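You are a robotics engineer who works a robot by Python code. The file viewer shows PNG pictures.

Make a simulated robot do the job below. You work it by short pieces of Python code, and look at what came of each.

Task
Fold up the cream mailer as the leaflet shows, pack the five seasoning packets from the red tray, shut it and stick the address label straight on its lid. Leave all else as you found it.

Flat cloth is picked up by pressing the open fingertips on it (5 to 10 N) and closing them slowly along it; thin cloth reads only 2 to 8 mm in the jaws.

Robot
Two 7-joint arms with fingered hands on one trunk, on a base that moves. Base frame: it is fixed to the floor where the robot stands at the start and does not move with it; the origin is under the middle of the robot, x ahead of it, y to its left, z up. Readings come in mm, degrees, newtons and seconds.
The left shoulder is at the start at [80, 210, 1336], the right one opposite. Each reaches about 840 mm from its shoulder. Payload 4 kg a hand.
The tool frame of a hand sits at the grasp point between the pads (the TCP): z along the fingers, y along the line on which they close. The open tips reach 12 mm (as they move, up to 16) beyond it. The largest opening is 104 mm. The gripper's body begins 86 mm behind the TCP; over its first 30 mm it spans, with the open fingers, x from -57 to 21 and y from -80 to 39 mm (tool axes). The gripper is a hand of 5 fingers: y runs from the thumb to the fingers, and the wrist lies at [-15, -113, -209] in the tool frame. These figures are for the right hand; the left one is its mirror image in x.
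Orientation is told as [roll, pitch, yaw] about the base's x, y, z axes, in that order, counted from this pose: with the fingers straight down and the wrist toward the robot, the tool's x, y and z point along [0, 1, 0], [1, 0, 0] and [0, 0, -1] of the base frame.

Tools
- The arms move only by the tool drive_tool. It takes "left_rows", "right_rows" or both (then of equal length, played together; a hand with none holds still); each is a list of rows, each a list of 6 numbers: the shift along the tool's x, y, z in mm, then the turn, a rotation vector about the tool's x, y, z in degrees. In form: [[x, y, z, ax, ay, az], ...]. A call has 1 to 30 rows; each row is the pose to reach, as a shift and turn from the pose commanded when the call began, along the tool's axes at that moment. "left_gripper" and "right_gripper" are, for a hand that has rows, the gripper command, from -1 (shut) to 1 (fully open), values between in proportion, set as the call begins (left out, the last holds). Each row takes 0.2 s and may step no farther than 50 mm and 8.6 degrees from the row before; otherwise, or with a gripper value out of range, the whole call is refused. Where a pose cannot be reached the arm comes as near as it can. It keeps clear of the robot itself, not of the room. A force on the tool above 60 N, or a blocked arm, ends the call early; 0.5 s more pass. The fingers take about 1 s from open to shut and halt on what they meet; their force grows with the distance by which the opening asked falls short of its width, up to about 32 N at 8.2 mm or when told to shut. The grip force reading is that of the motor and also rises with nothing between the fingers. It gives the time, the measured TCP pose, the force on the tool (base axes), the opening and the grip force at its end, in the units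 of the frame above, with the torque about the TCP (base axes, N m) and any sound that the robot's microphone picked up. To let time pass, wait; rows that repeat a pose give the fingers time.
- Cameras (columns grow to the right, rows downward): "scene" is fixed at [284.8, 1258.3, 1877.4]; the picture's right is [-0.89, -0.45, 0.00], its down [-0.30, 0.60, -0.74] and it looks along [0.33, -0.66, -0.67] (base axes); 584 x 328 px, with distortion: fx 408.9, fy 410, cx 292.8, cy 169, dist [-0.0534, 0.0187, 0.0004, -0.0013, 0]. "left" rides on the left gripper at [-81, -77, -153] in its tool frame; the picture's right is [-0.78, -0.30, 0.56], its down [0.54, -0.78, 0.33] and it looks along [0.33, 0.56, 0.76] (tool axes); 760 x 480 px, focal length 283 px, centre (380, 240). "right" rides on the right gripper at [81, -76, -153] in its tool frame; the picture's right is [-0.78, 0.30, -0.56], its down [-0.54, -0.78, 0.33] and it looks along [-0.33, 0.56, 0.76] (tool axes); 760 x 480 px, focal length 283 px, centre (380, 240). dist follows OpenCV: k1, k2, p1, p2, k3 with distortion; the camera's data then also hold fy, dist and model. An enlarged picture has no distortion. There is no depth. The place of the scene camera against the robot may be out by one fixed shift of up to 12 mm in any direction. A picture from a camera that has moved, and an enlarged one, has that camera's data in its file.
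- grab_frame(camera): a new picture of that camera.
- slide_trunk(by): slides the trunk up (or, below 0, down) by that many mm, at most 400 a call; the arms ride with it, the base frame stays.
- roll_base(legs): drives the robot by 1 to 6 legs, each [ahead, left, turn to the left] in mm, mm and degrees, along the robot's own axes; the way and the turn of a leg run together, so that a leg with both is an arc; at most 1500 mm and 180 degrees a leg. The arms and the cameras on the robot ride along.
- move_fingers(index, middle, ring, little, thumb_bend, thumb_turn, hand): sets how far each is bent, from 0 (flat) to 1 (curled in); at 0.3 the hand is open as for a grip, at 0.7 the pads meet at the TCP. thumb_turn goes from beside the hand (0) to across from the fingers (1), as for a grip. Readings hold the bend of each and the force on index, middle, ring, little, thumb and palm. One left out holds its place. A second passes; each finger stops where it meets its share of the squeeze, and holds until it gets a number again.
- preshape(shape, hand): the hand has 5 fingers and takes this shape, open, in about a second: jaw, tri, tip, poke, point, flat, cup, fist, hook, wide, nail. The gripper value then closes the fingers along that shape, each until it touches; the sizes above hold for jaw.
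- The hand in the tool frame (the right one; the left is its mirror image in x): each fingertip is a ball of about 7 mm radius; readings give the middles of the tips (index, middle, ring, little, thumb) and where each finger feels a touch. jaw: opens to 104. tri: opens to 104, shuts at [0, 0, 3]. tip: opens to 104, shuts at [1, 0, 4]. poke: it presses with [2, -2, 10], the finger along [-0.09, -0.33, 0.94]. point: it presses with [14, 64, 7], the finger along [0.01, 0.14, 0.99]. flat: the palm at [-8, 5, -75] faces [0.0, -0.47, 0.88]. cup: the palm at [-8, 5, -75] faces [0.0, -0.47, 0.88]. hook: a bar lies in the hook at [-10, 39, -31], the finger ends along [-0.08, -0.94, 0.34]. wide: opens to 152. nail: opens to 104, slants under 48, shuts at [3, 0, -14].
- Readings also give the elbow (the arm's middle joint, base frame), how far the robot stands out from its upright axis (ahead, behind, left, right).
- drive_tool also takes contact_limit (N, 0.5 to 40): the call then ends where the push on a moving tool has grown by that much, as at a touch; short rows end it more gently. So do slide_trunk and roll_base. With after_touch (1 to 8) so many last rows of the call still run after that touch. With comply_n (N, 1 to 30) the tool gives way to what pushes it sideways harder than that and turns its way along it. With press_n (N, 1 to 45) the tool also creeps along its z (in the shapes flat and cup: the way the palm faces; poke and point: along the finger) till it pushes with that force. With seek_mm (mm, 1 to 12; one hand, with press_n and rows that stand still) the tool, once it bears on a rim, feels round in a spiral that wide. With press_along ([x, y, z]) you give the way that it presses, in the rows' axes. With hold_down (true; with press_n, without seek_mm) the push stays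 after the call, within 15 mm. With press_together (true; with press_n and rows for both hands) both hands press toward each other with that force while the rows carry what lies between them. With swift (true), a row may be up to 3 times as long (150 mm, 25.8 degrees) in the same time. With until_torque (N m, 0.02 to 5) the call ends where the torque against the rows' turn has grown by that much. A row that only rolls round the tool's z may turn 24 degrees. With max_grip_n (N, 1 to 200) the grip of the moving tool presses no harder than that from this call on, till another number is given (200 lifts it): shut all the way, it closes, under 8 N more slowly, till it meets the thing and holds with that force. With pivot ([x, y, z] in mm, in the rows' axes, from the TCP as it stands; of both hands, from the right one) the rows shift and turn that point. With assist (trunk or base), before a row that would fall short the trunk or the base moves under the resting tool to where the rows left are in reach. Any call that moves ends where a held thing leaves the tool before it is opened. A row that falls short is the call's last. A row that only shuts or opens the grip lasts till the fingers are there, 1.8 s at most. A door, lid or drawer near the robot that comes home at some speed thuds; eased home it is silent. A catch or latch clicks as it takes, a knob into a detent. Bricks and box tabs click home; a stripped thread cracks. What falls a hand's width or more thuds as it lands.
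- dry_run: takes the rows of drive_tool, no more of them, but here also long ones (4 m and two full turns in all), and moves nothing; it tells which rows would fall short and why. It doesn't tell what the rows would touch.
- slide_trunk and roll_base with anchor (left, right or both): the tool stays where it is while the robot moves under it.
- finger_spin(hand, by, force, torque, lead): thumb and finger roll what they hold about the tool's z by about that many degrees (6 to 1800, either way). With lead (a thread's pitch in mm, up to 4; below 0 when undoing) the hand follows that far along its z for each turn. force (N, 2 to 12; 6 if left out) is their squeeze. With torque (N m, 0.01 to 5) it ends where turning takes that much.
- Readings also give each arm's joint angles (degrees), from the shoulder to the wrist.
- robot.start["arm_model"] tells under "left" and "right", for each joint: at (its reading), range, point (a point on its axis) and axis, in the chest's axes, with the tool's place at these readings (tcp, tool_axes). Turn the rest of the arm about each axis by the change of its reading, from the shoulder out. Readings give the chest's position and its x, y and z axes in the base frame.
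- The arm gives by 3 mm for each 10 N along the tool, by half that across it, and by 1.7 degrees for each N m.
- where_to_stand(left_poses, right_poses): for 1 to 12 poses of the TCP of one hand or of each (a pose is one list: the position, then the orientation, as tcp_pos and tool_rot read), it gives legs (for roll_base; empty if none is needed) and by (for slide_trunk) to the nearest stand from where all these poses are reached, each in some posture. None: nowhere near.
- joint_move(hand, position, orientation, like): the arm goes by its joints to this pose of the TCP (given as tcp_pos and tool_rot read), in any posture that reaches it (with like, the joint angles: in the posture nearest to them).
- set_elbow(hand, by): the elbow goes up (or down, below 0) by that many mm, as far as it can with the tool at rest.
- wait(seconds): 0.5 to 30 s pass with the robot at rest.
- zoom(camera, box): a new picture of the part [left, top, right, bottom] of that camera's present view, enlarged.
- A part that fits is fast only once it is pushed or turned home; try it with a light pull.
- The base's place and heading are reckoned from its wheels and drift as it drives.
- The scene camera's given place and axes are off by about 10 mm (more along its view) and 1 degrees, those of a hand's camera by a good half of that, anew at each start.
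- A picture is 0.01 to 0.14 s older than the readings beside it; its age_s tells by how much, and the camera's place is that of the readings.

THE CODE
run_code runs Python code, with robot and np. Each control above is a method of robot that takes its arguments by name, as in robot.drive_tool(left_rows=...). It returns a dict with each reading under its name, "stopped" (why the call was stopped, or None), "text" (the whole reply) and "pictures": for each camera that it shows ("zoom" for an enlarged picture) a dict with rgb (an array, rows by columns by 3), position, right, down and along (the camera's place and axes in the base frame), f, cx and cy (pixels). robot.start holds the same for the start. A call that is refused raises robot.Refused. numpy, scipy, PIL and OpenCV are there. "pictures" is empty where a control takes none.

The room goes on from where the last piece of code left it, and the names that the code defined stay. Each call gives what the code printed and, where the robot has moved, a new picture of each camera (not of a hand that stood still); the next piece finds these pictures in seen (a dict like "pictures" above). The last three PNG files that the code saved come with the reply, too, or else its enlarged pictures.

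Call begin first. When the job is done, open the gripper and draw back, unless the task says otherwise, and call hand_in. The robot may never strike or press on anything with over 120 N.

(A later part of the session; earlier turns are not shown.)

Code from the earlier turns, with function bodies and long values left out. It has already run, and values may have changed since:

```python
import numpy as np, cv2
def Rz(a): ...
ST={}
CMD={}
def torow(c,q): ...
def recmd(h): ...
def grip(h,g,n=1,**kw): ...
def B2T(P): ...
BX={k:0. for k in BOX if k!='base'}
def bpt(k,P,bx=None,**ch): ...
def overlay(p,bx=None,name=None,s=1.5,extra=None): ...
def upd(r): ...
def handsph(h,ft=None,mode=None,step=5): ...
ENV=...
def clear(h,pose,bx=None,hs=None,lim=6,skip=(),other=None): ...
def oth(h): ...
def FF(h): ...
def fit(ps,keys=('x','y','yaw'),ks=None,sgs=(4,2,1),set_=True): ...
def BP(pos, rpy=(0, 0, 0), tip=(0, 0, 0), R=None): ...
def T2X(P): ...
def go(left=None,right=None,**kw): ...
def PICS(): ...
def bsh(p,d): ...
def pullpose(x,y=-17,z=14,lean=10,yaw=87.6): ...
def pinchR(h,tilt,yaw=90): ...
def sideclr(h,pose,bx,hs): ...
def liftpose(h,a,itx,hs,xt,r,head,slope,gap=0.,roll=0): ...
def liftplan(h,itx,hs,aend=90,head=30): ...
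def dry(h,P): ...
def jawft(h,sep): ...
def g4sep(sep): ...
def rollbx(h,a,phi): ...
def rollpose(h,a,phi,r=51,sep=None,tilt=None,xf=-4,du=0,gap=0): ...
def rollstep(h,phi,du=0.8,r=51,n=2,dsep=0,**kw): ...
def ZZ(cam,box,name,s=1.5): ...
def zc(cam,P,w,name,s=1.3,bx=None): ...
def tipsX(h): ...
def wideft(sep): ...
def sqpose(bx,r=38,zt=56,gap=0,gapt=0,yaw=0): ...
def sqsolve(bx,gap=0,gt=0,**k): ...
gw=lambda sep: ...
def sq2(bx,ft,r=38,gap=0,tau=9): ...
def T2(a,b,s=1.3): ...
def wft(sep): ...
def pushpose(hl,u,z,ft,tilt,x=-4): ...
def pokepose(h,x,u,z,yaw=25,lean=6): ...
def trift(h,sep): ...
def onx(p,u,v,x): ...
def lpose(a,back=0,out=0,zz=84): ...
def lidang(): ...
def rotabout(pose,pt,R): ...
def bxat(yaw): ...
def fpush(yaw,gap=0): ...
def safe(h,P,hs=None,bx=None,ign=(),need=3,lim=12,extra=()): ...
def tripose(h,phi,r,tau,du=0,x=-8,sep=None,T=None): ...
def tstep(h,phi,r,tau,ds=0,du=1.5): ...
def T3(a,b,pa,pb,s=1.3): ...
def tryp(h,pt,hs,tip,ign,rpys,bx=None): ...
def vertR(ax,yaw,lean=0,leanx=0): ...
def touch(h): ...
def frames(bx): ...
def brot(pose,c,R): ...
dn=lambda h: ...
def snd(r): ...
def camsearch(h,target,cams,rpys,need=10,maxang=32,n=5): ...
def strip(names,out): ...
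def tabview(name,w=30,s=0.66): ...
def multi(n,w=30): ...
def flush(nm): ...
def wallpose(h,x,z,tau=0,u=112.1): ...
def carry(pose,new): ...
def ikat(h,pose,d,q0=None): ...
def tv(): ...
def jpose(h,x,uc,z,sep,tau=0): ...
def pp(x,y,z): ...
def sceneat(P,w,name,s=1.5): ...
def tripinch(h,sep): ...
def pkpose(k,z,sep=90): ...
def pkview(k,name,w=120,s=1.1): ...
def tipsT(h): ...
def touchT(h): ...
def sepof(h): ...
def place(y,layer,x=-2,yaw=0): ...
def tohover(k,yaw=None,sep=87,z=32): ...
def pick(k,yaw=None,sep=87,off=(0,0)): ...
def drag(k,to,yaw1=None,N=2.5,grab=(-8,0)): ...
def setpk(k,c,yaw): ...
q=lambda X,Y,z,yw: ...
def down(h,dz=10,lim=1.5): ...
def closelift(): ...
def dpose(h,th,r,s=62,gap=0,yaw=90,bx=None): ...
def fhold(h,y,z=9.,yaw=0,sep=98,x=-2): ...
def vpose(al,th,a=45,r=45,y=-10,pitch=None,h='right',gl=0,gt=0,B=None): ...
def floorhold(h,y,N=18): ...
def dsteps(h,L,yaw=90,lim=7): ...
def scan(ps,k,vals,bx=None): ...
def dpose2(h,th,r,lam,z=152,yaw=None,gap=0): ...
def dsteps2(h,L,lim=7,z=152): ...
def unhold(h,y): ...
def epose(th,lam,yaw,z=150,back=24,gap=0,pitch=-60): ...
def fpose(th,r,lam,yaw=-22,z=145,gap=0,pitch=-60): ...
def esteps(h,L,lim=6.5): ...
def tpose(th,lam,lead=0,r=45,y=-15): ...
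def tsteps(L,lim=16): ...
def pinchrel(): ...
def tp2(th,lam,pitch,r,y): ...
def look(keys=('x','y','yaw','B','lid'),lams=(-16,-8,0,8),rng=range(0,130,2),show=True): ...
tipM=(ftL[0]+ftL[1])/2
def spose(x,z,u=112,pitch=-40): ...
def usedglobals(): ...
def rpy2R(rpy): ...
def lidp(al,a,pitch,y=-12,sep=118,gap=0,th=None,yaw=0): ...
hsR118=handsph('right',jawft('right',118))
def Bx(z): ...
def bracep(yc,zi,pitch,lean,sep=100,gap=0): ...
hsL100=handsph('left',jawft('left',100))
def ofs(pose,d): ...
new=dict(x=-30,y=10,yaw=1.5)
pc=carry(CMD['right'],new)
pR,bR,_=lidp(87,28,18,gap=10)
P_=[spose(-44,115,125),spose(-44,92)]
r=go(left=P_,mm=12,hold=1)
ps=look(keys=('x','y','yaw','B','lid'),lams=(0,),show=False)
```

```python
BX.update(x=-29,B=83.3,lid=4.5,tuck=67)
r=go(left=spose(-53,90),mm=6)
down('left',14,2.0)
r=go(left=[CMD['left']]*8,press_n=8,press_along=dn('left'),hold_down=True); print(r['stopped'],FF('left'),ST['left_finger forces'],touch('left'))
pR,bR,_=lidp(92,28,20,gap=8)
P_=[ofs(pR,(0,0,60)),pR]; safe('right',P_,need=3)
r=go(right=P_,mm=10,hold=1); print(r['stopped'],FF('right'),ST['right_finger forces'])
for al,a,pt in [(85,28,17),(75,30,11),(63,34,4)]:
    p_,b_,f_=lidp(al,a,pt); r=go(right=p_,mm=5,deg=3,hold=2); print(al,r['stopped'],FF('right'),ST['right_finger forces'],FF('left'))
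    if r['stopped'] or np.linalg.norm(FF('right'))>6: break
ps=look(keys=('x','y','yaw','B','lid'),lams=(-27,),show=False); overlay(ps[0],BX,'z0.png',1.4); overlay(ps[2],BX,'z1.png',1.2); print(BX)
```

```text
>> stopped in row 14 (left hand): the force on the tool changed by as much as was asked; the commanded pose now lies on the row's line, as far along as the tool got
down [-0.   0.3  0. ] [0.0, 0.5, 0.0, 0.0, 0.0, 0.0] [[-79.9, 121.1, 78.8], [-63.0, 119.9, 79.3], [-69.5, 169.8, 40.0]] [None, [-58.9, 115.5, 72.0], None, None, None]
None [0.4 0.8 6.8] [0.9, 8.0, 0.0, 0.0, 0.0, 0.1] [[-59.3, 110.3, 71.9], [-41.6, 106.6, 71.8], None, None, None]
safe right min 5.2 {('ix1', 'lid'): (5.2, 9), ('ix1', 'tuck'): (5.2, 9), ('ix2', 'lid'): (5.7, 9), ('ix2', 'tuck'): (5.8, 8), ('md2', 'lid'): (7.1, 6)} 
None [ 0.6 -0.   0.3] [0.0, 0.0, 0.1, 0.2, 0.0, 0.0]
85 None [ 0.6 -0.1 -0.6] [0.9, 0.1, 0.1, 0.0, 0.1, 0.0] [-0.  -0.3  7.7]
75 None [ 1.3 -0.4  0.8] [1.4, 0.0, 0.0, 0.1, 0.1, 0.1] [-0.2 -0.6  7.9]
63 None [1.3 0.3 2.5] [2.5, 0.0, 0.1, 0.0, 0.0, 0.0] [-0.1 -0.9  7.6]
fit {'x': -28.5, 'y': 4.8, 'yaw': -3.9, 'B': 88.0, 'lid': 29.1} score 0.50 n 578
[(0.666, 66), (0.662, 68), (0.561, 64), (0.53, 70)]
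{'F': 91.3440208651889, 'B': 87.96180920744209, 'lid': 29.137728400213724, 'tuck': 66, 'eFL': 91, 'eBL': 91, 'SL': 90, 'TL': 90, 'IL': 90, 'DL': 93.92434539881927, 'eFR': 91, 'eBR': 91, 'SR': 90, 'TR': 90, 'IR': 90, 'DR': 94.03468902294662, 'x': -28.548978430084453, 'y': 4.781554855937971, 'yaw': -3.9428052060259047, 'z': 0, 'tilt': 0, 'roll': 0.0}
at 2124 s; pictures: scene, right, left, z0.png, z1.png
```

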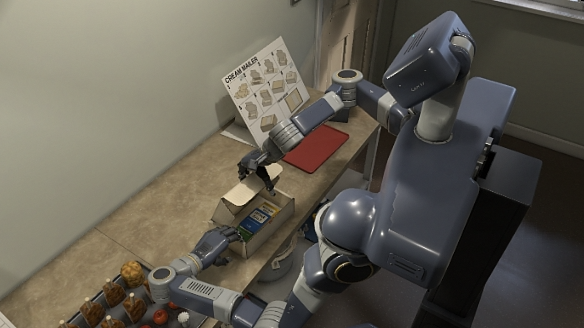

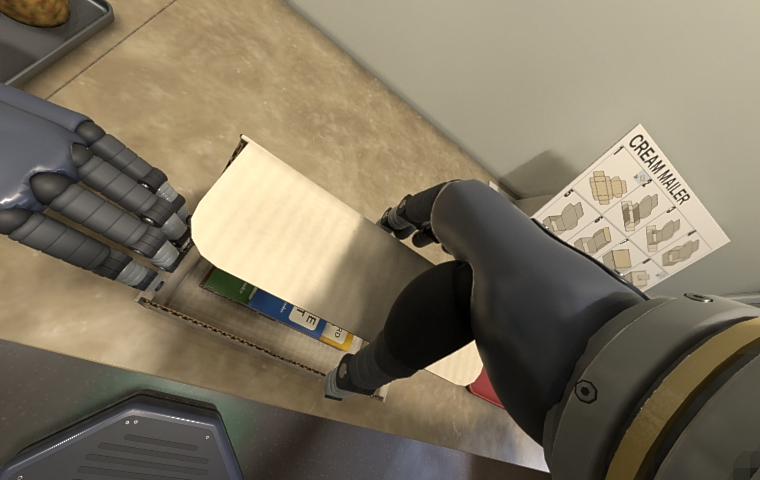

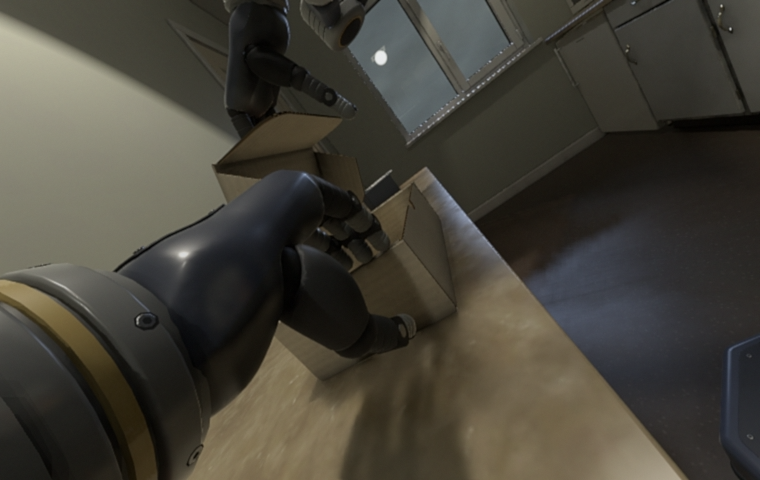

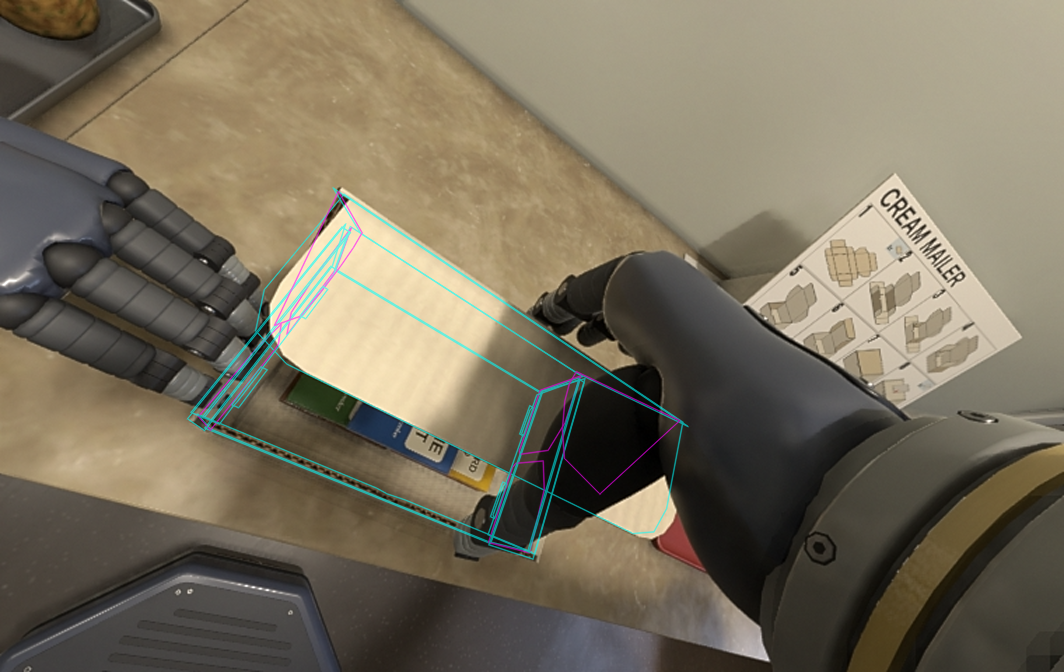

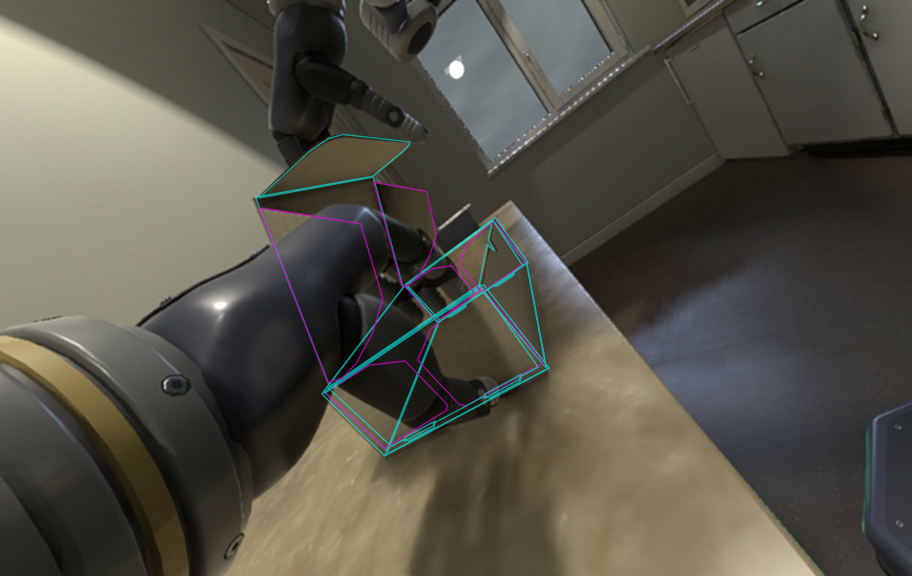

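```python
def X2T(v): return Rz(BX['yaw'])@np.array(v,float)+[BX['x'],BX['y'],0]
zc('left',X2T([45,-105,90]),110,'z0.png'); zc('scene',X2T([45,105,90]),70,'z1.png'); zc('scene',X2T([45,-105,90]),70,'z2.png')
print(touch('right'),tipsX('right').round(1))
```

```text
[[27.2, -4.4, 172.9], None, None, None, None] [[ 33.   -4.2 174.6]
 [ 39.5 -20.3 173.7]
 [ 39.9 -36.2 178.5]
 [ 38.  -52.6 196.7]
 [-77.8  -8.8 184.6]]
at 2129 s; pictures: z0.png, z1.png, z2.png
```

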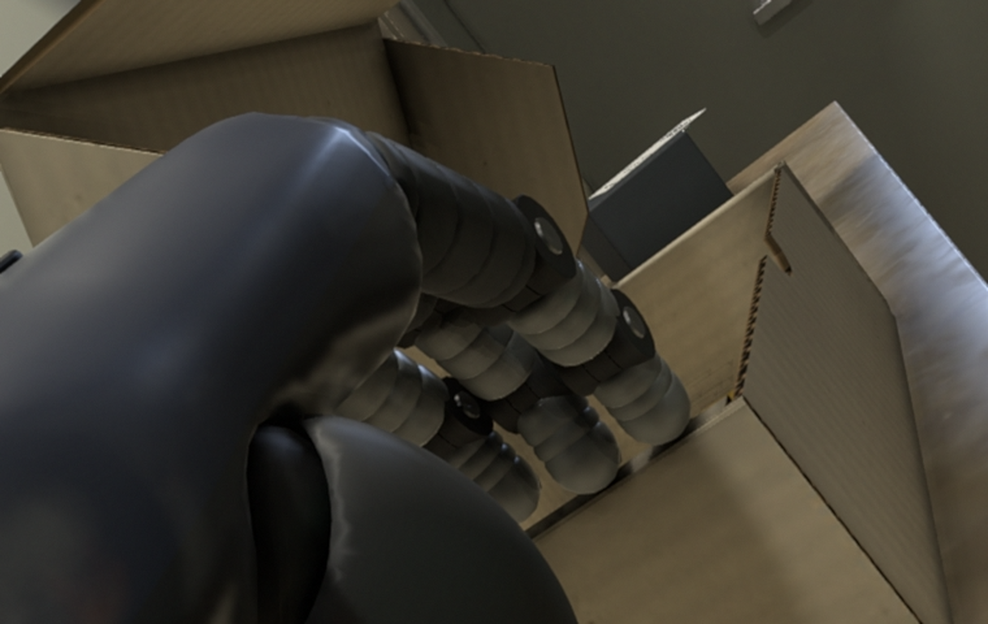

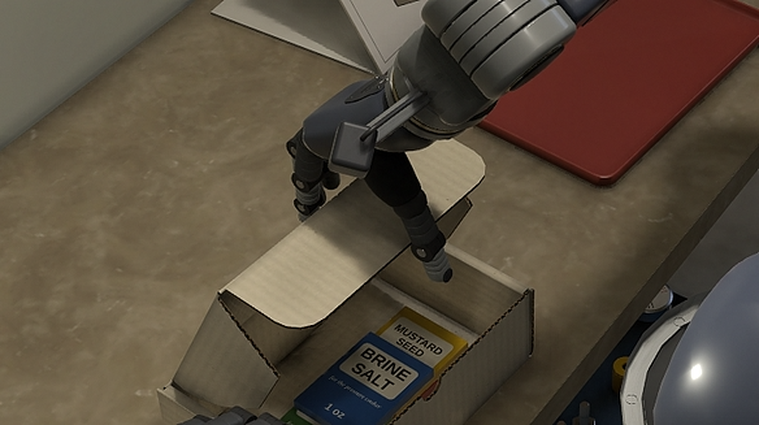

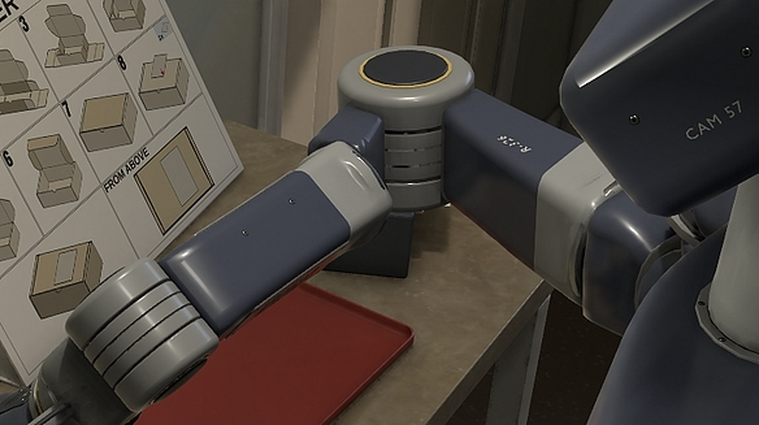

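```python
print(ST['right_fingertips'],ST['right_bend'],ST['right_gripper_force'])
upd(robot.wait(seconds=0.5)); print(ST['right_fingertips'],FF('right'),ST['right_finger forces'])
BX['B']=85.5; BX['lid']=180-63-85.5
recmd('left')
P_=[ofs(CMD['left'],(0,2,14)),ofs(CMD['left'],(-5,40,40))]
safe('left',P_,ign=[('*','TL'),('*','SL'),('*','IL'),('*','eFL'),('*','F')],need=2)
r=go(left=P_,mm=6,hold=1); print(r['stopped'],FF('left'),FF('right'))
ps=PICS(); fit(ps,('x','y','yaw','B','lid')); overlay(ps[2],BX,'z0.png',1.2)
sceneat(X2T([20,60,90]),55,'z1.png')
```

```text
[[5.4, 52.3, 4.1], [-10.6, 59.0, 4.6], [-26.5, 59.3, -0.2], [-42.9, 56.3, -18.3], [-0.2, -58.8, 1.5]] [0.35, 0.3, 0.3, 0.32, 0.34, 0.97] 0.1
[[6.4, 50.7, 5.5], [-10.6, 59.0, 4.6], [-26.5, 59.3, -0.2], [-42.9, 56.3, -18.3], [-0.2, -58.8, 1.5]] [1.2 0.  0.4] [1.6, 0.0, 0.0, 0.0, 0.0, 0.0]
safe left min 12 {} 
None [-0.4 -0.4  0.4] [ 0.6 -0.8  0.5]
fit {'x': -37.0, 'y': 4.5, 'yaw': -4.6, 'B': 87.9, 'lid': 25.3} score 0.51 n 878
at 2138 s; pictures: scene, left, z0.png, z1.png
```

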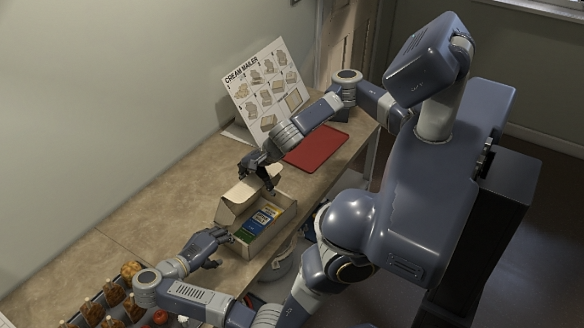

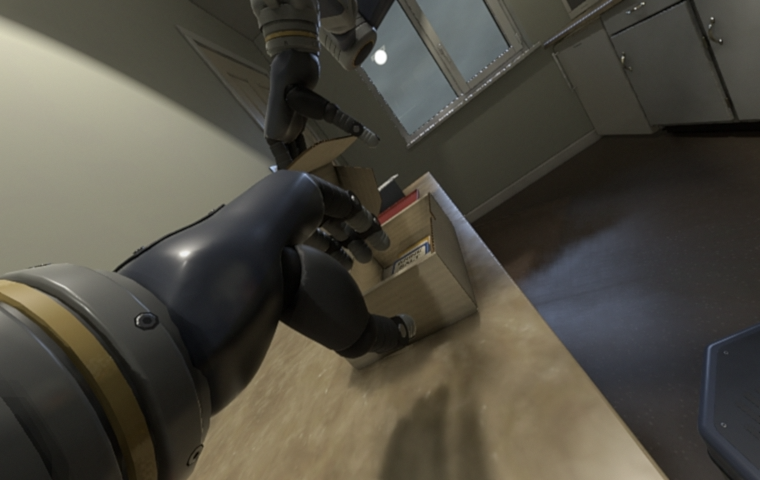

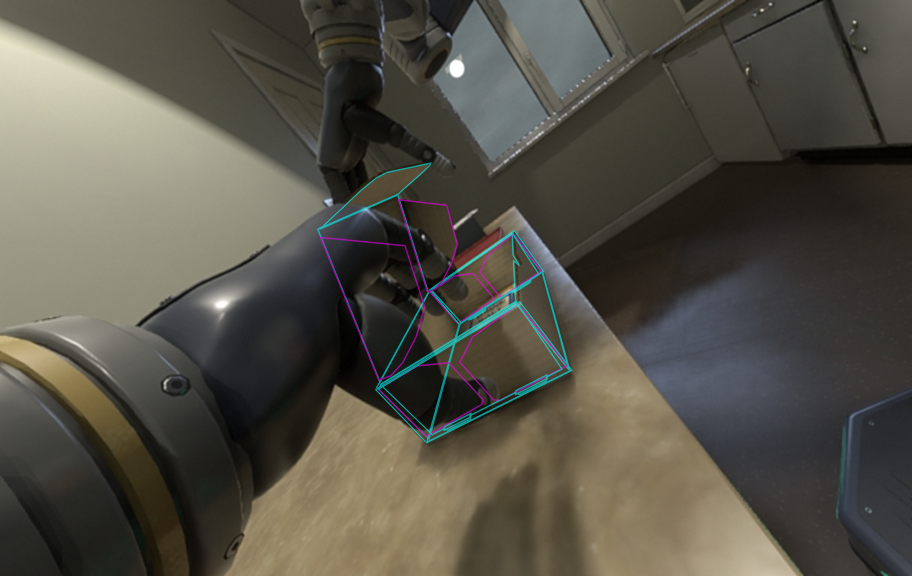

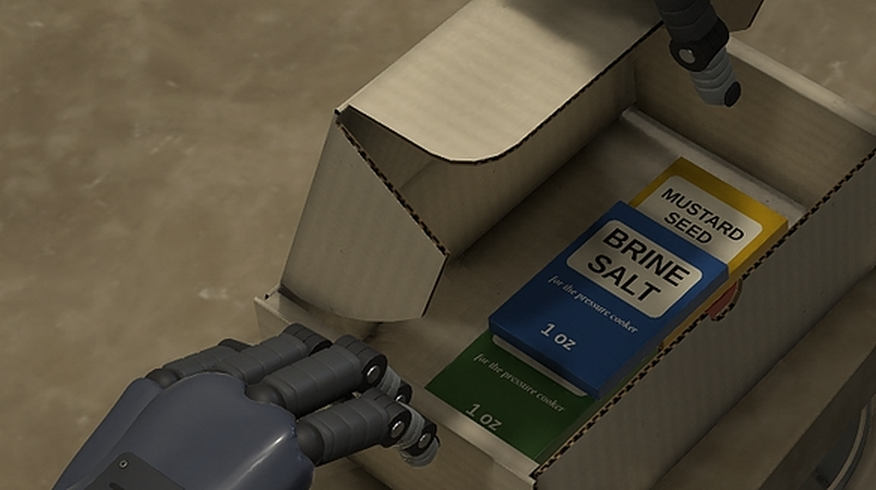

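```python
def vfork(al,th,r,sep,y=-12,B=None,gl=0,gt=0):
    from scipy.optimize import brentq
    a=brentq(lambda a: vpose(al,th,a,r,y,gl=gl,gt=gt,B=B)[1]-sep,2,110); p,s,pt,b=vpose(al,th,a,r,y,gl=gl,gt=gt,B=B); return p,a,pt,b
hsV=handsph('right',jawft('right',70))
BX['B']=86; BX['lid']=180-67-86
VP=[]
for al,th,r_ in [(67,67,46),(58,72,46),(48,82,46),(40,94,46),(33,103,46),(28,105,46),(23,105,46)]:
    p_,a_,pt_,b_=vfork(al,th,r_,70); q_,e_,m_=ikat('right',p_,(0,0,0)); c_=clear('right',p_,b_,hsV,lim=5); VP.append((p_,b_))
    print(al,th,round(a_,1),round(pt_,1),'ik',e_,round(m_),'tip',T2X(bpt('tuck',[355,0,0],**{k:b_[k] for k in('lid','tuck')})).round(1),c_)
for pitch in (0,-10):
  for lean in (15,22,30):
    p_,yw,zt=bracep(-10,56,pitch,lean); q_,e_,m_=ikat('left',p_,(0,0,0))
    c1=clear('left',p_,BX,hsL100,lim=25,other=oth('left')); c2=[min([v for k,v in clear('left',p_,b_,hsL100,lim=40,other=(pv,hsV)).items() if k[1]=='other'],default=40) for pv,b_ in VP]
    print(pitch,lean,yw,round(zt),'ik',e_,round(m_),q_.round(),{k:v for k,v in c1.items() if (k[1] in('other','DL') or k[1] in ENV) or k[0]=='cam' or v<4},c2)
```

```text
67 67 26.0 24.4 ik 0.0 28 tip [-42.9   0.  204. ] {('md2', 'lid'): 0.4, ('rg2', 'lid'): 4.4, ('ix2', 'lid'): 0.6, ('th2', 'tuck'): 2.6}
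58 72 27.5 13.1 ik 0.0 28 tip [-60.9   0.  177.8] {('md2', 'lid'): 0.4, ('rg2', 'lid'): 4.3, ('ix2', 'lid'): 0.6, ('th2', 'tuck'): 2.5}
48 82 31.6 -0.8 ik 0.0 8 tip [-71.6  -0.  142. ] {('md2', 'lid'): 0.4, ('rg2', 'lid'): 4.2, ('ix2', 'lid'): 0.6, ('th2', 'tuck'): 2.4}
40 94 38.6 -11.4 ik 0.0 21 tip [-69.7  -0.  111.3] {('md2', 'lid'): 0.4, ('rg2', 'lid'): 4.1, ('ix2', 'lid'): 0.6, ('th2', 'tuck'): 2.1}
33 103 45.7 -18.7 ik 0.0 32 tip [-64.    0.   88.8] {('md2', 'lid'): 0.4, ('rg2', 'lid'): 4.1, ('ix2', 'lid'): 0.6, ('th2', 'tuck'): 1.8}
28 105 47.5 -23.5 ik 0.0 36 tip [-62.8   0.   75.7] {('md2', 'lid'): 0.4, ('rg2', 'lid'): 4.1, ('ix2', 'lid'): 0.6, ('th2', 'tuck'): 1.7}
23 105 47.5 -28.5 ik 0.0 38 tip [-62.6  -0.   63.3] {('md2', 'lid'): 0.4, ('rg2', 'lid'): 4.1, ('ix2', 'lid'): 0.6, ('th2', 'tuck'): 1.7}
0 15 -86.5 56 ik 3.3 2 [-11.  72. -44.   4.  83. -81. -80.] {('th2', 'B'): 0.8, ('th1', 'B'): 3.7, ('ix2', 'B'): 1.8, ('th2', 'lid'): 0.8, ('th1', 'lid'): 3.0, ('cam', 'lid'): 14.3, ('ix2', 'lid'): 3.0, ('cam', 'tuck'): 14.3} [30.8, 28.9, 38.7, 40, 40, 40, 40]
0 22 -86.5 55 ik 19.7 2 [-11.  72. -46.   4.  85. -83. -77.] {('th2', 'B'): 1.8, ('ix2', 'B'): 1.8, ('th2', 'lid'): 2.7} [29.8, 36.1, 40, 40, 40, 40, 40]
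0 30 -86.5 54 ik 38.3 2 [-10.  71. -45.   4.  86. -85. -73.] {('th2', 'B'): 1.8, ('ix2', 'B'): 2.0} [36.6, 40, 40, 40, 40, 40, 40]
-10 15 -88.5 39 ik 5.1 2 [ -8.  69. -40.   4.  88. -81. -87.] {('ix1', 'B'): 3.9, ('th2', 'B'): -0.3, ('th1', 'B'): -0.6, ('ix2', 'B'): 1.8, ('ix1', 'lid'): 3.9, ('th2', 'lid'): 2.7, ('th1', 'lid'): -0.6, ('cam', 'lid'): 1.1, ('ix2', 'lid'): 2.9, ('cam', 'tuck'): 3.3, ('cam', 'DL'): 4.7} [40, 40, 40, 40, 40, 40, 40]
-10 22 -89.5 39 ik 21.6 2 [ -8.  69. -41.   4.  89. -83. -83.] {('th2', 'B'): 1.8, ('th1', 'B'): 2.6, ('ix2', 'B'): 1.9, ('th1', 'lid'): 3.4, ('cam', 'lid'): 21.8, ('cam', 'tuck'): 24.4, ('cam', 'DL'): 23.6} [40, 40, 40, 40, 40, 40, 40]
-10 30 -91.0 39 ik 40.8 2 [ -8.  69. -42.   4.  90. -85. -79.] {('th2', 'B'): 1.8, ('ix2', 'B'): 1.8} [40, 40, 40, 40, 40, 40, 40]
at 2138 s; pictures: none, as the robot has not moved
```

```python
pb,_,_=bracep(-5,56,-3,20)
for d in [(0,0,-80),(0,0,-130),(30,0,0),(50,0,0),(30,0,-60),(40,-30,-40),(20,-40,-60)]:
    q_,e_,m_=ikat('left',pb,d); s=''
    q=np.array(ST['right_joint angles'])
    for pv,b_ in VP:
        q,e,m=ikat('right',pv,d,q0=q); s+=f' {e:.0f}/{m:.0f}'
    print(d,'L',e_,round(m_),q_.round(),'R',s,q.round())
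print(ST['right_joint angles'],ST['left_joint angles'],ST['stands out'],B2T(np.array(ST['chest position'])))
```

```text
(0, 0, -80) L 2.8 2 [-10.  78. -45.   4.  87. -91. -75.] R  0/21 0/24 0/24 0/20 0/15 0/10 0/13 [  20.   42.  -92.  118.  -23. -102.   74.]
(0, 0, -130) L 0.2 6 [ -8.  81. -43.   8.  86. -95. -70.] R  0/16 0/20 0/21 0/19 0/15 0/12 0/7 [  12.   86. -103.  121.   20. -108.  110.]
(30, 0, 0) L 0.1 9 [ -8.  68. -43.  11.  84. -86. -77.] R  0/28 0/29 0/25 0/17 0/13 0/32 0/30 [  46.   18. -114.  112.  -45.  -85.   72.]
(50, 0, 0) L 0.0 24 [ -2.  62. -50.  26.  88. -85. -69.] R  0/28 0/29 0/24 0/15 0/9 0/26 0/25 [  45.   21. -119.  114.  -45.  -90.   76.]
(30, 0, -60) L 0.0 23 [ -2.  69. -50.  25.  90. -89. -66.] R  0/23 0/25 0/23 0/18 0/11 0/5 0/23 [ 28.  17. -92. 120. -43. -92.  61.]
(40, -30, -40) L 0.0 26 [  4.  65. -54.  31.  91. -89. -66.] R  0/24 0/25 0/22 0/16 0/9 0/3 0/5 [  -5.   82. -122.  114.   21. -110.  133.]
(20, -40, -60) L 0.0 20 [  1.  70. -51.  22.  90. -92. -70.] R  0/22 0/24 0/23 0/18 0/12 0/7 0/8 [   9.   42.  -92.  112.  -24. -107.   81.]
[19.5, 82.3, -90.0, 102.8, 49.3, -90.1, 87.1] [39.9, 32.4, -27.6, 61.3, 90.6, -109.9, -94.0] [551.0, 270.0, 436.0, 386.0] [-517.3   18.8  428.8]
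at 2138 s; pictures: none, as the robot has not moved
```

```python
BX['B']=86; BX['lid']=180-67-86; BX['tuck']=67
p1,_,_=lidp(69,30,18,y=-8); p2,b2,_=lidp(72,27,35,y=-6)
print(clear('right',p1,dict(BX,lid=180-69-86),hsR118,lim=4),ikat('right',p2,(0,0,0),q0=np.array(ST['right_joint angles'])))
print(robot.dry_run(right_rows=[torow(CMD['right'],p) for p in (p1,p2)])['text'][:300])
r=go(right=[p1,p2],mm=8,deg=3,hold=1); print(r['stopped'],FF('right'),ST['right_finger forces'],ST['right_fingertips'])
for s_ in (106,94,82,70):
    p_,_,_=lidp(72,27,35,y=-6,sep=s_); r=go(right=p_,mm=10,hold=1,right_gripper=g4sep(s_)); print(s_,r['stopped'],FF('right'),ST['right_finger forces'],sepof('right'))
ps=look(keys=('x','y','yaw','B','lid'),lams=(-18,),show=False); overlay(ps[0],BX,'z0.png',1.4); overlay(ps[2],BX,'z1.png',1.2); print(ST['right_fingertips'],180-BX['B']-BX['lid'])
```

```text
{('md2', 'lid'): 0.4, ('ix2', 'lid'): 0.6} (array([ 13.2,  93.2, -87.9,  70.2,  90.5, -92. ,  61.6]), 0.0, 23.007099436511126)
every row is in reach
right fingertips at the last pose, as now bent (base frame): [[817.0, 568.0, 1051.0], [821.0, 550.0, 1047.0], [821.0, 534.0, 1050.0], [826.0, 517.0, 1067.0], [730.0, 577.0, 1117.0]]
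None [ 0.3 -0.5  0.4] [0.0, 0.0, 0.0, 0.0, 0.1, 0.1] [[6.1, 58.3, 3.3], [-10.6, 59.0, 4.6], [-26.5, 59.3, -0.2], [-42.9, 56.3, -18.3], [-0.2, -58.8, 1.5]]
106 None [-0.1  0.1 -0.4] [0.0, 0.0, 0.1, 0.0, 0.0, 0.0] 106.6
94 None [ 0.4 -0.9  0.5] [0.1, 0.1, 0.0, 0.0, 0.1, 0.0] 93.1
82 None [-0.4 -0.1 -0.5] [0.1, 0.0, 0.0, 0.1, 0.0, 0.1] 78.3
70 None [ 0.2  0.2 -0.1] [0.0, 0.1, 0.1, 0.1, 0.1, 0.1] 68.3
fit {'x': -41.3, 'y': 5.3, 'yaw': -4.8, 'B': 88.1, 'lid': 18.4} score 0.40 n 629
[(0.611, 64), (0.598, 66), (0.572, 62), (0.529, 68)]
[[6.2, 35.4, 3.5], [-10.7, 34.2, 3.9], [-27.1, 35.8, -0.4], [-42.0, 37.9, -11.8], [0.2, -33.5, 2.9]] 73.49846105746467
at 2147 s; pictures: scene, right, z0.png, z1.png
```

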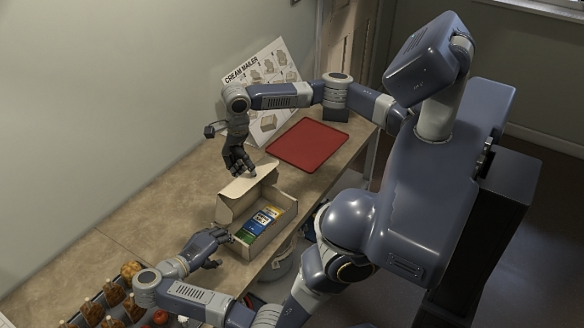

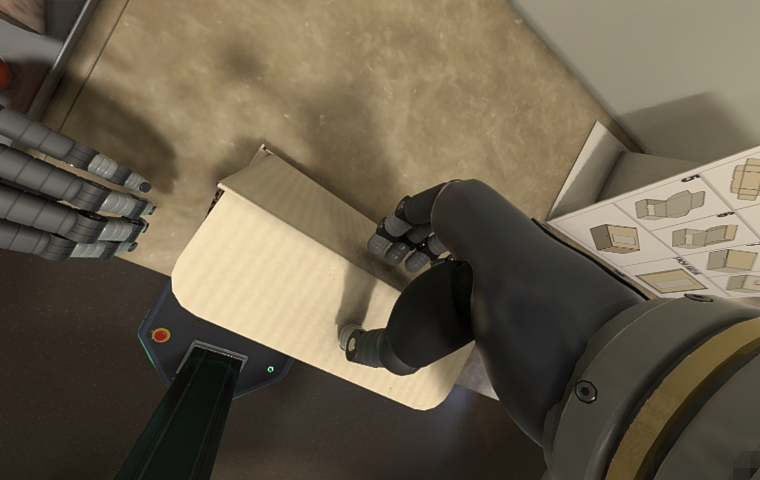

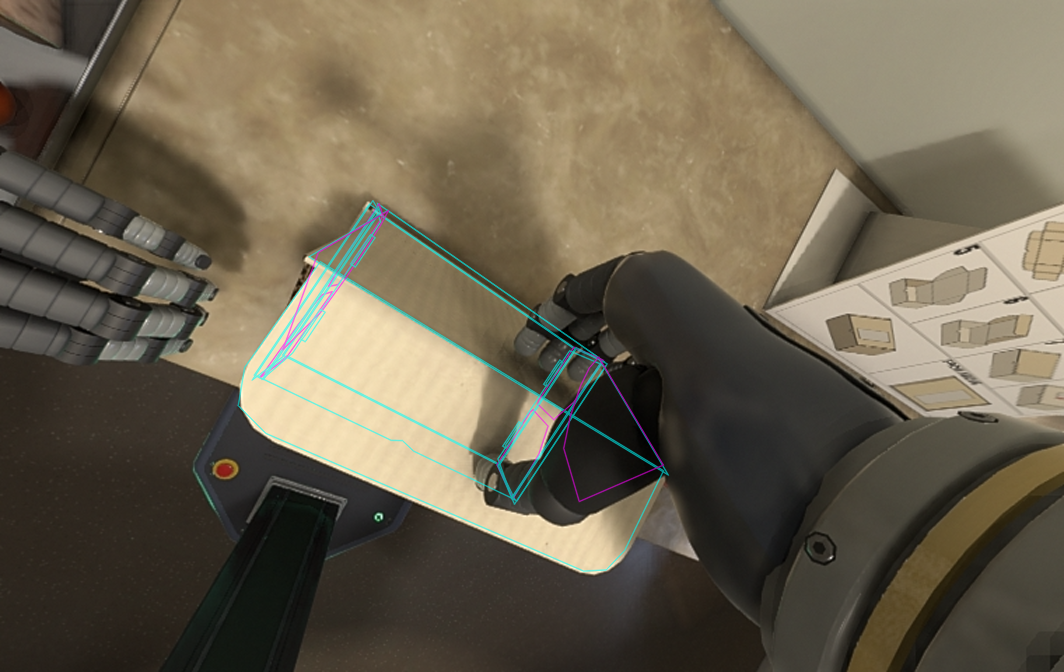

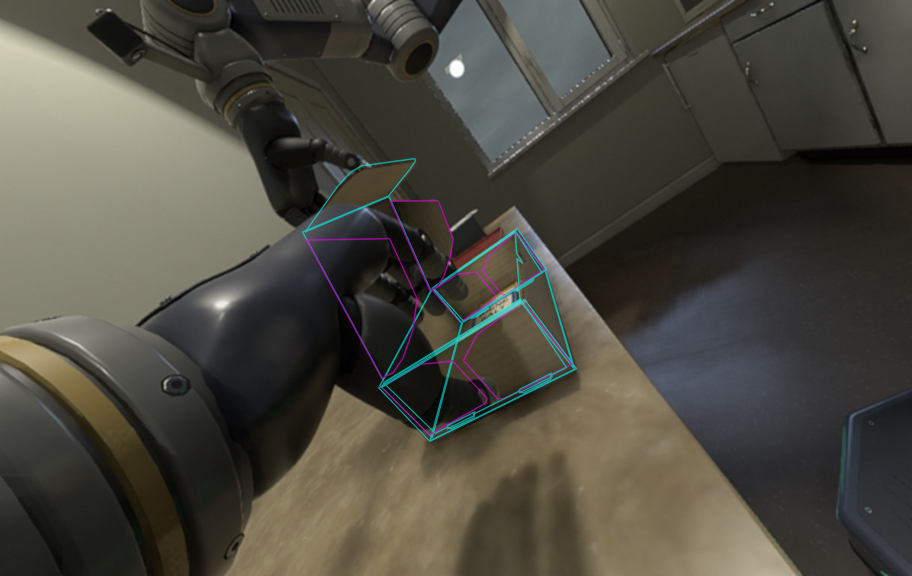

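```python
def vlook(al,th=None,keys=('x','y','yaw','B','lid'),show=True):
    ps=look(keys=keys,lams=(al-90,),rng=range(56,124,2),show=False)
    if show: overlay(ps[0],BX,'z0.png',1.3); overlay(ps[2],BX,'z1.png',1.2)
    print('al',round(180-BX['B']-BX['lid'],1),'th',BX['tuck'],'tip',T2X(bpt('tuck',[355,0,0])).round(1),'Ftop',T2X(bpt('F',[-145,30,0])).round(1)); return ps
def vsteps(L,sep=69,y=-6,lim=10,mm=4):
    for al,th,r_ in L:
        p_,a_,pt_,b_=vfork(al,th,r_,sep,y=y); r=go(right=p_,mm=mm,deg=3,hold=2)
        print(al,th,round(a_),r['stopped'],FF('right'),ST['right_finger forces'],sepof('right'),'L',FF('left'),ST['left_finger forces'],snd(r))
        if r['stopped'] or np.linalg.norm(FF('right'))>lim: return False
    return True
BX['B']=87.5
vsteps([(72,68,47),(66,76,46),(59,81,46),(52,84,46)])
ps=vlook(52)
```

```text
72 68 24 None [0.2 0.3 0.8] [0.1, 0.0, 0.0, 0.0, 0.4, 0.1] 70.4 L [0.3 0.2 0.1] [0.0, 0.1, 0.0, 0.0, 0.0, 0.0] []
66 76 27 None [-0.3 -0.1  1.3] [0.1, 0.0, 0.0, 0.0, 1.4, 0.0] 70.4 L [-0.4 -0.2 -0.1] [0.1, 0.0, 0.0, 0.0, 0.0, 0.0] []
59 81 30 None [-0.1  0.4  1.9] [0.1, 0.1, 0.1, 0.0, 1.8, 0.0] 70.4 L [ 0.2  0.1 -0.2] [0.0, 0.0, 0.0, 0.0, 0.1, 0.0] []
52 84 31 None [-0.9 -0.2  2.3] [0.1, 0.0, 0.0, 0.0, 2.2, 0.1] 72.3 L [-0.6  0.2  0.2] [0.0, 0.0, 0.0, 0.0, 0.0, 0.1] []
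fit {'x': -42.4, 'y': 7.9, 'yaw': -4.5, 'B': 88.8, 'lid': 39.6} score 0.39 n 622
[(0.55, 82), (0.51, 80), (0.499, 84), (0.428, 78)]
al 51.6 th 82 tip [-70.3   0.  151.5] Ftop [-71.6  30.   71.7]
at 2153 s; pictures: scene, right, z0.png, z1.png
```

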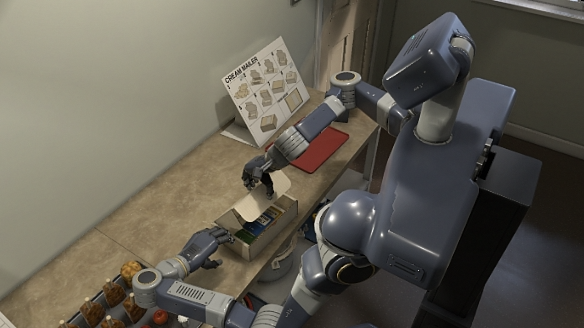

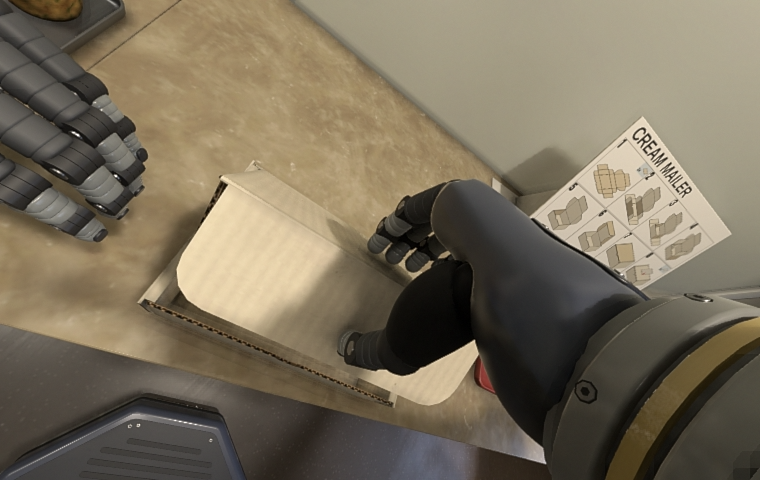

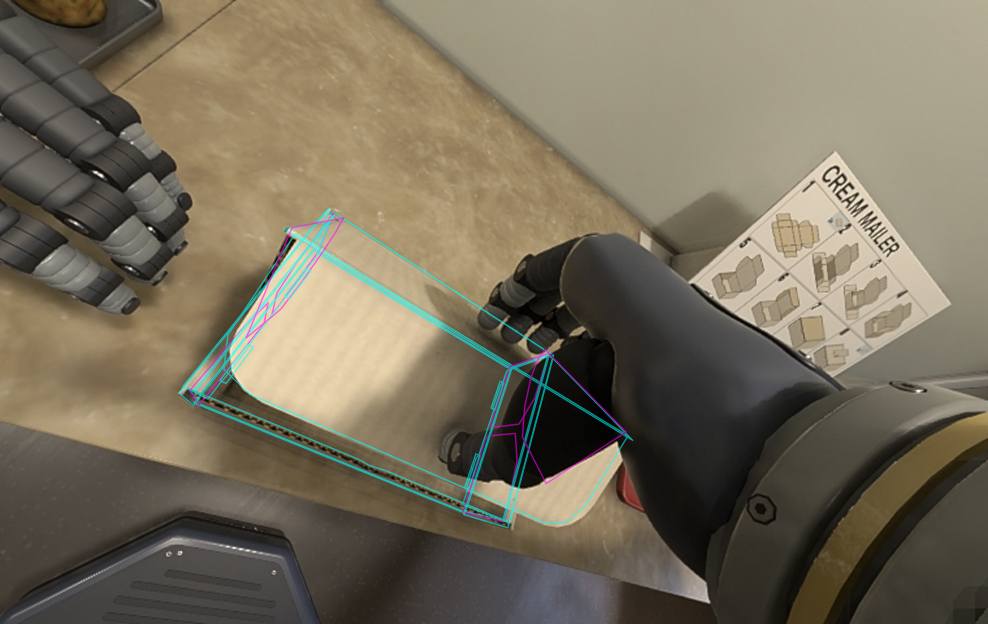

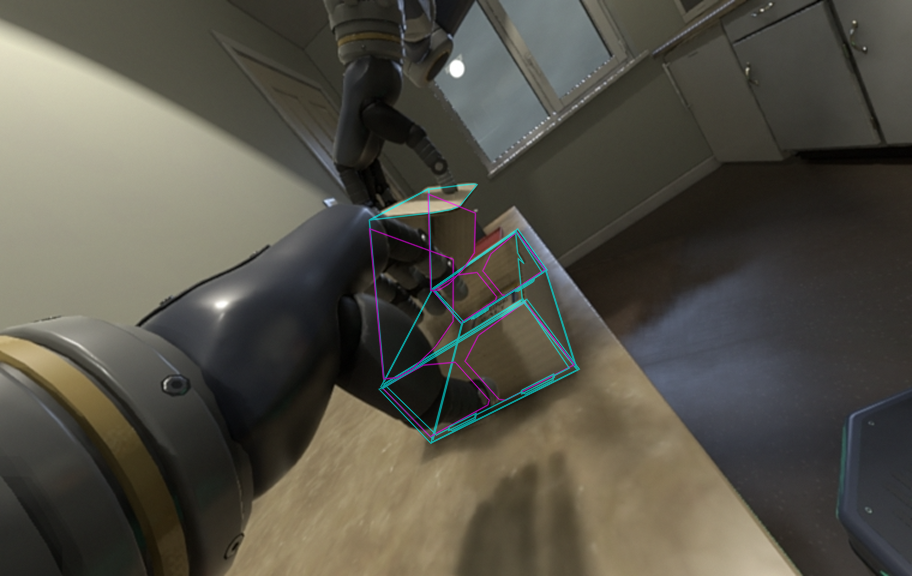

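```python
zc('left',X2T([20,-105,80]),70,'z0.png'); sceneat(X2T([20,70,90]),55,'z1.png')
for yc in (0,10):
  for pitch,lean in ((0,5),(0,10),(-5,14),(0,15)):
    p_,yw,zt=bracep(yc,58,pitch,lean); q_,e_,m_=ikat('left',p_,(0,0,0))
    c1=clear('left',p_,BX,hsL100,lim=25,other=oth('left'))
    print(yc,pitch,lean,yw,round(zt),'ik',e_,round(m_),q_.round(),{k:v for k,v in c1.items() if (k[1] in('other','DL') or k[1] in ENV) or k[0]=='cam' or v<3})
```

```text
0 0 5 -86.5 59 ik 0.0 36 [  3.  61. -53.  38.  81. -76. -69.] {('th2', 'B'): -0.8, ('ix2', 'B'): 1.3, ('th2', 'lid'): -0.8, ('th1', 'lid'): 2.6, ('ix2', 'lid'): 1.3}
0 0 10 -86.5 58 ik 0.0 26 [ -1.  64. -50.  28.  83. -80. -71.] {('th2', 'B'): 0.2, ('ix2', 'B'): 1.8, ('th2', 'lid'): 0.3, ('ix2', 'lid'): 2.5}
0 -5 14 -87.5 49 ik 0.0 14 [ -4.  66. -44.  16.  85. -82. -79.] {('th2', 'B'): 0.6, ('th1', 'B'): 0.6, ('ix2', 'B'): 1.9, ('th2', 'lid'): 0.6, ('th1', 'lid'): 0.6}
0 0 15 -86.5 58 ik 0.1 11 [ -7.  69. -45.  13.  82. -83. -76.] {('th2', 'B'): 1.3, ('ix2', 'B'): 1.8, ('th2', 'lid'): 1.4}
10 0 5 -86.5 59 ik 0.0 36 [  5.  61. -54.  38.  81. -77. -69.] {('th2', 'B'): -0.8, ('ix2', 'B'): 1.3, ('th2', 'lid'): -0.8, ('th1', 'lid'): 2.6, ('ix2', 'lid'): 1.3}
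10 0 10 -86.5 58 ik 0.0 26 [  0.  64. -51.  28.  83. -80. -72.] {('th2', 'B'): 0.2, ('ix2', 'B'): 1.8, ('th2', 'lid'): 0.3, ('ix2', 'lid'): 2.5}
10 -5 14 -87.5 49 ik 0.0 14 [ -3.  66. -45.  16.  85. -83. -79.] {('th2', 'B'): 0.6, ('th1', 'B'): 0.6, ('ix2', 'B'): 1.9, ('th2', 'lid'): 0.6, ('th1', 'lid'): 0.6}
10 0 15 -86.5 58 ik 0.0 12 [ -5.  69. -46.  14.  83. -84. -76.] {('th2', 'B'): 1.3, ('ix2', 'B'): 1.8, ('th2', 'lid'): 1.4}
at 2153 s; pictures: z0.png, z1.png
```

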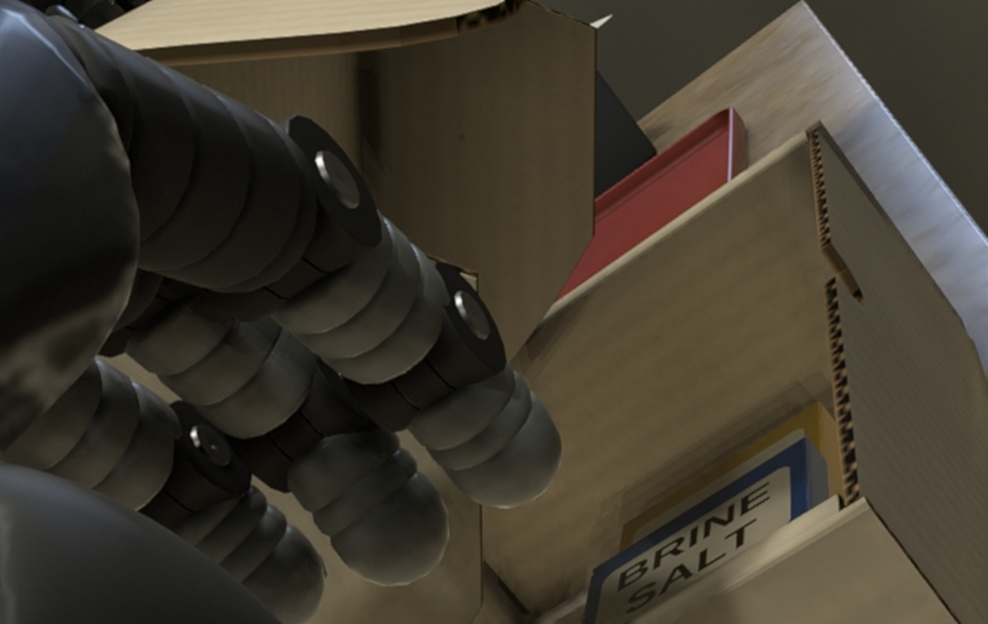

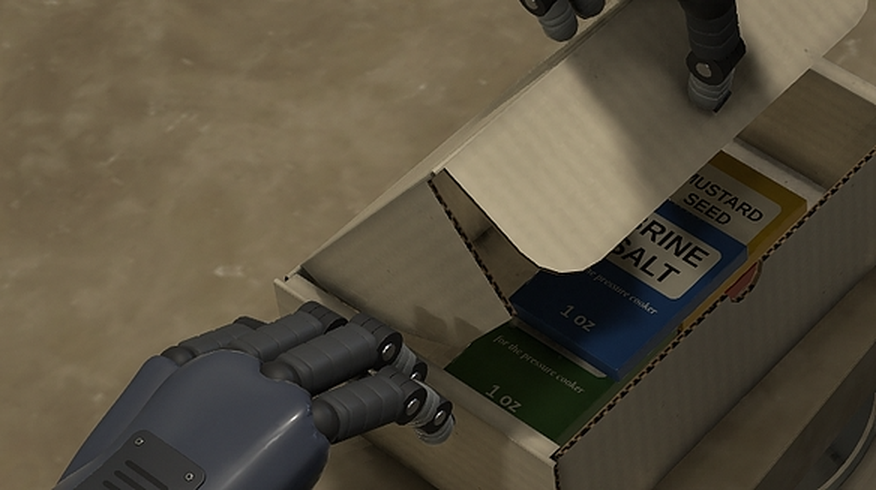

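```python
r=go(left=ofs(CMD['left'],(0,15,25)),mm=12)
grip('left',g4sep(100),3)
pb,_,_=bracep(0,58,0,10,gap=12)
P_=[BP([40,175,150],R=Rz(-90)@rpy2R([0,-20,0])),ofs(pb,(20,110,80)),ofs(pb,(12,0,60)),pb]
safe('left',P_,need=6)
r=go(left=P_,mm=18,deg=5,hold=1); print(r['stopped'],FF('left'),ST['left_finger forces'],FF('right'),ST['left_joint angles'])
ps=vlook(52); print(tipsX('left').round(1))
```

```text
safe left min 11.9 {('th2', 'B'): (11.9, 39), ('th2', 'lid'): (11.9, 39)} 
None [ 0.2 -0.2 -0.4] [0.0, 0.0, 0.1, 0.0, 0.1, 0.1] [-0.9  1.5  2.1] [-5.0, 66.1, -42.0, 20.1, 76.4, -80.9, -75.2]
fit {'x': -45.6, 'y': 8.4, 'yaw': -2.9, 'B': 65.7, 'lid': 71.3} score 0.40 n 249
[(0.403, 56), (0.387, 58), (0.363, 60), (0.331, 62)]
al 43.0 th 56 tip [-66.   -0.  148.8] Ftop [-71.6  30.   71.7]
[[ 98.  -53.8  54.2]
 [114.3 -52.4  50.2]
 [130.9 -52.8  52.4]
 [148.  -52.3  64.7]
 [ 99.9  48.5  55.2]]
at 2161 s; pictures: scene, left, z0.png, z1.png
```

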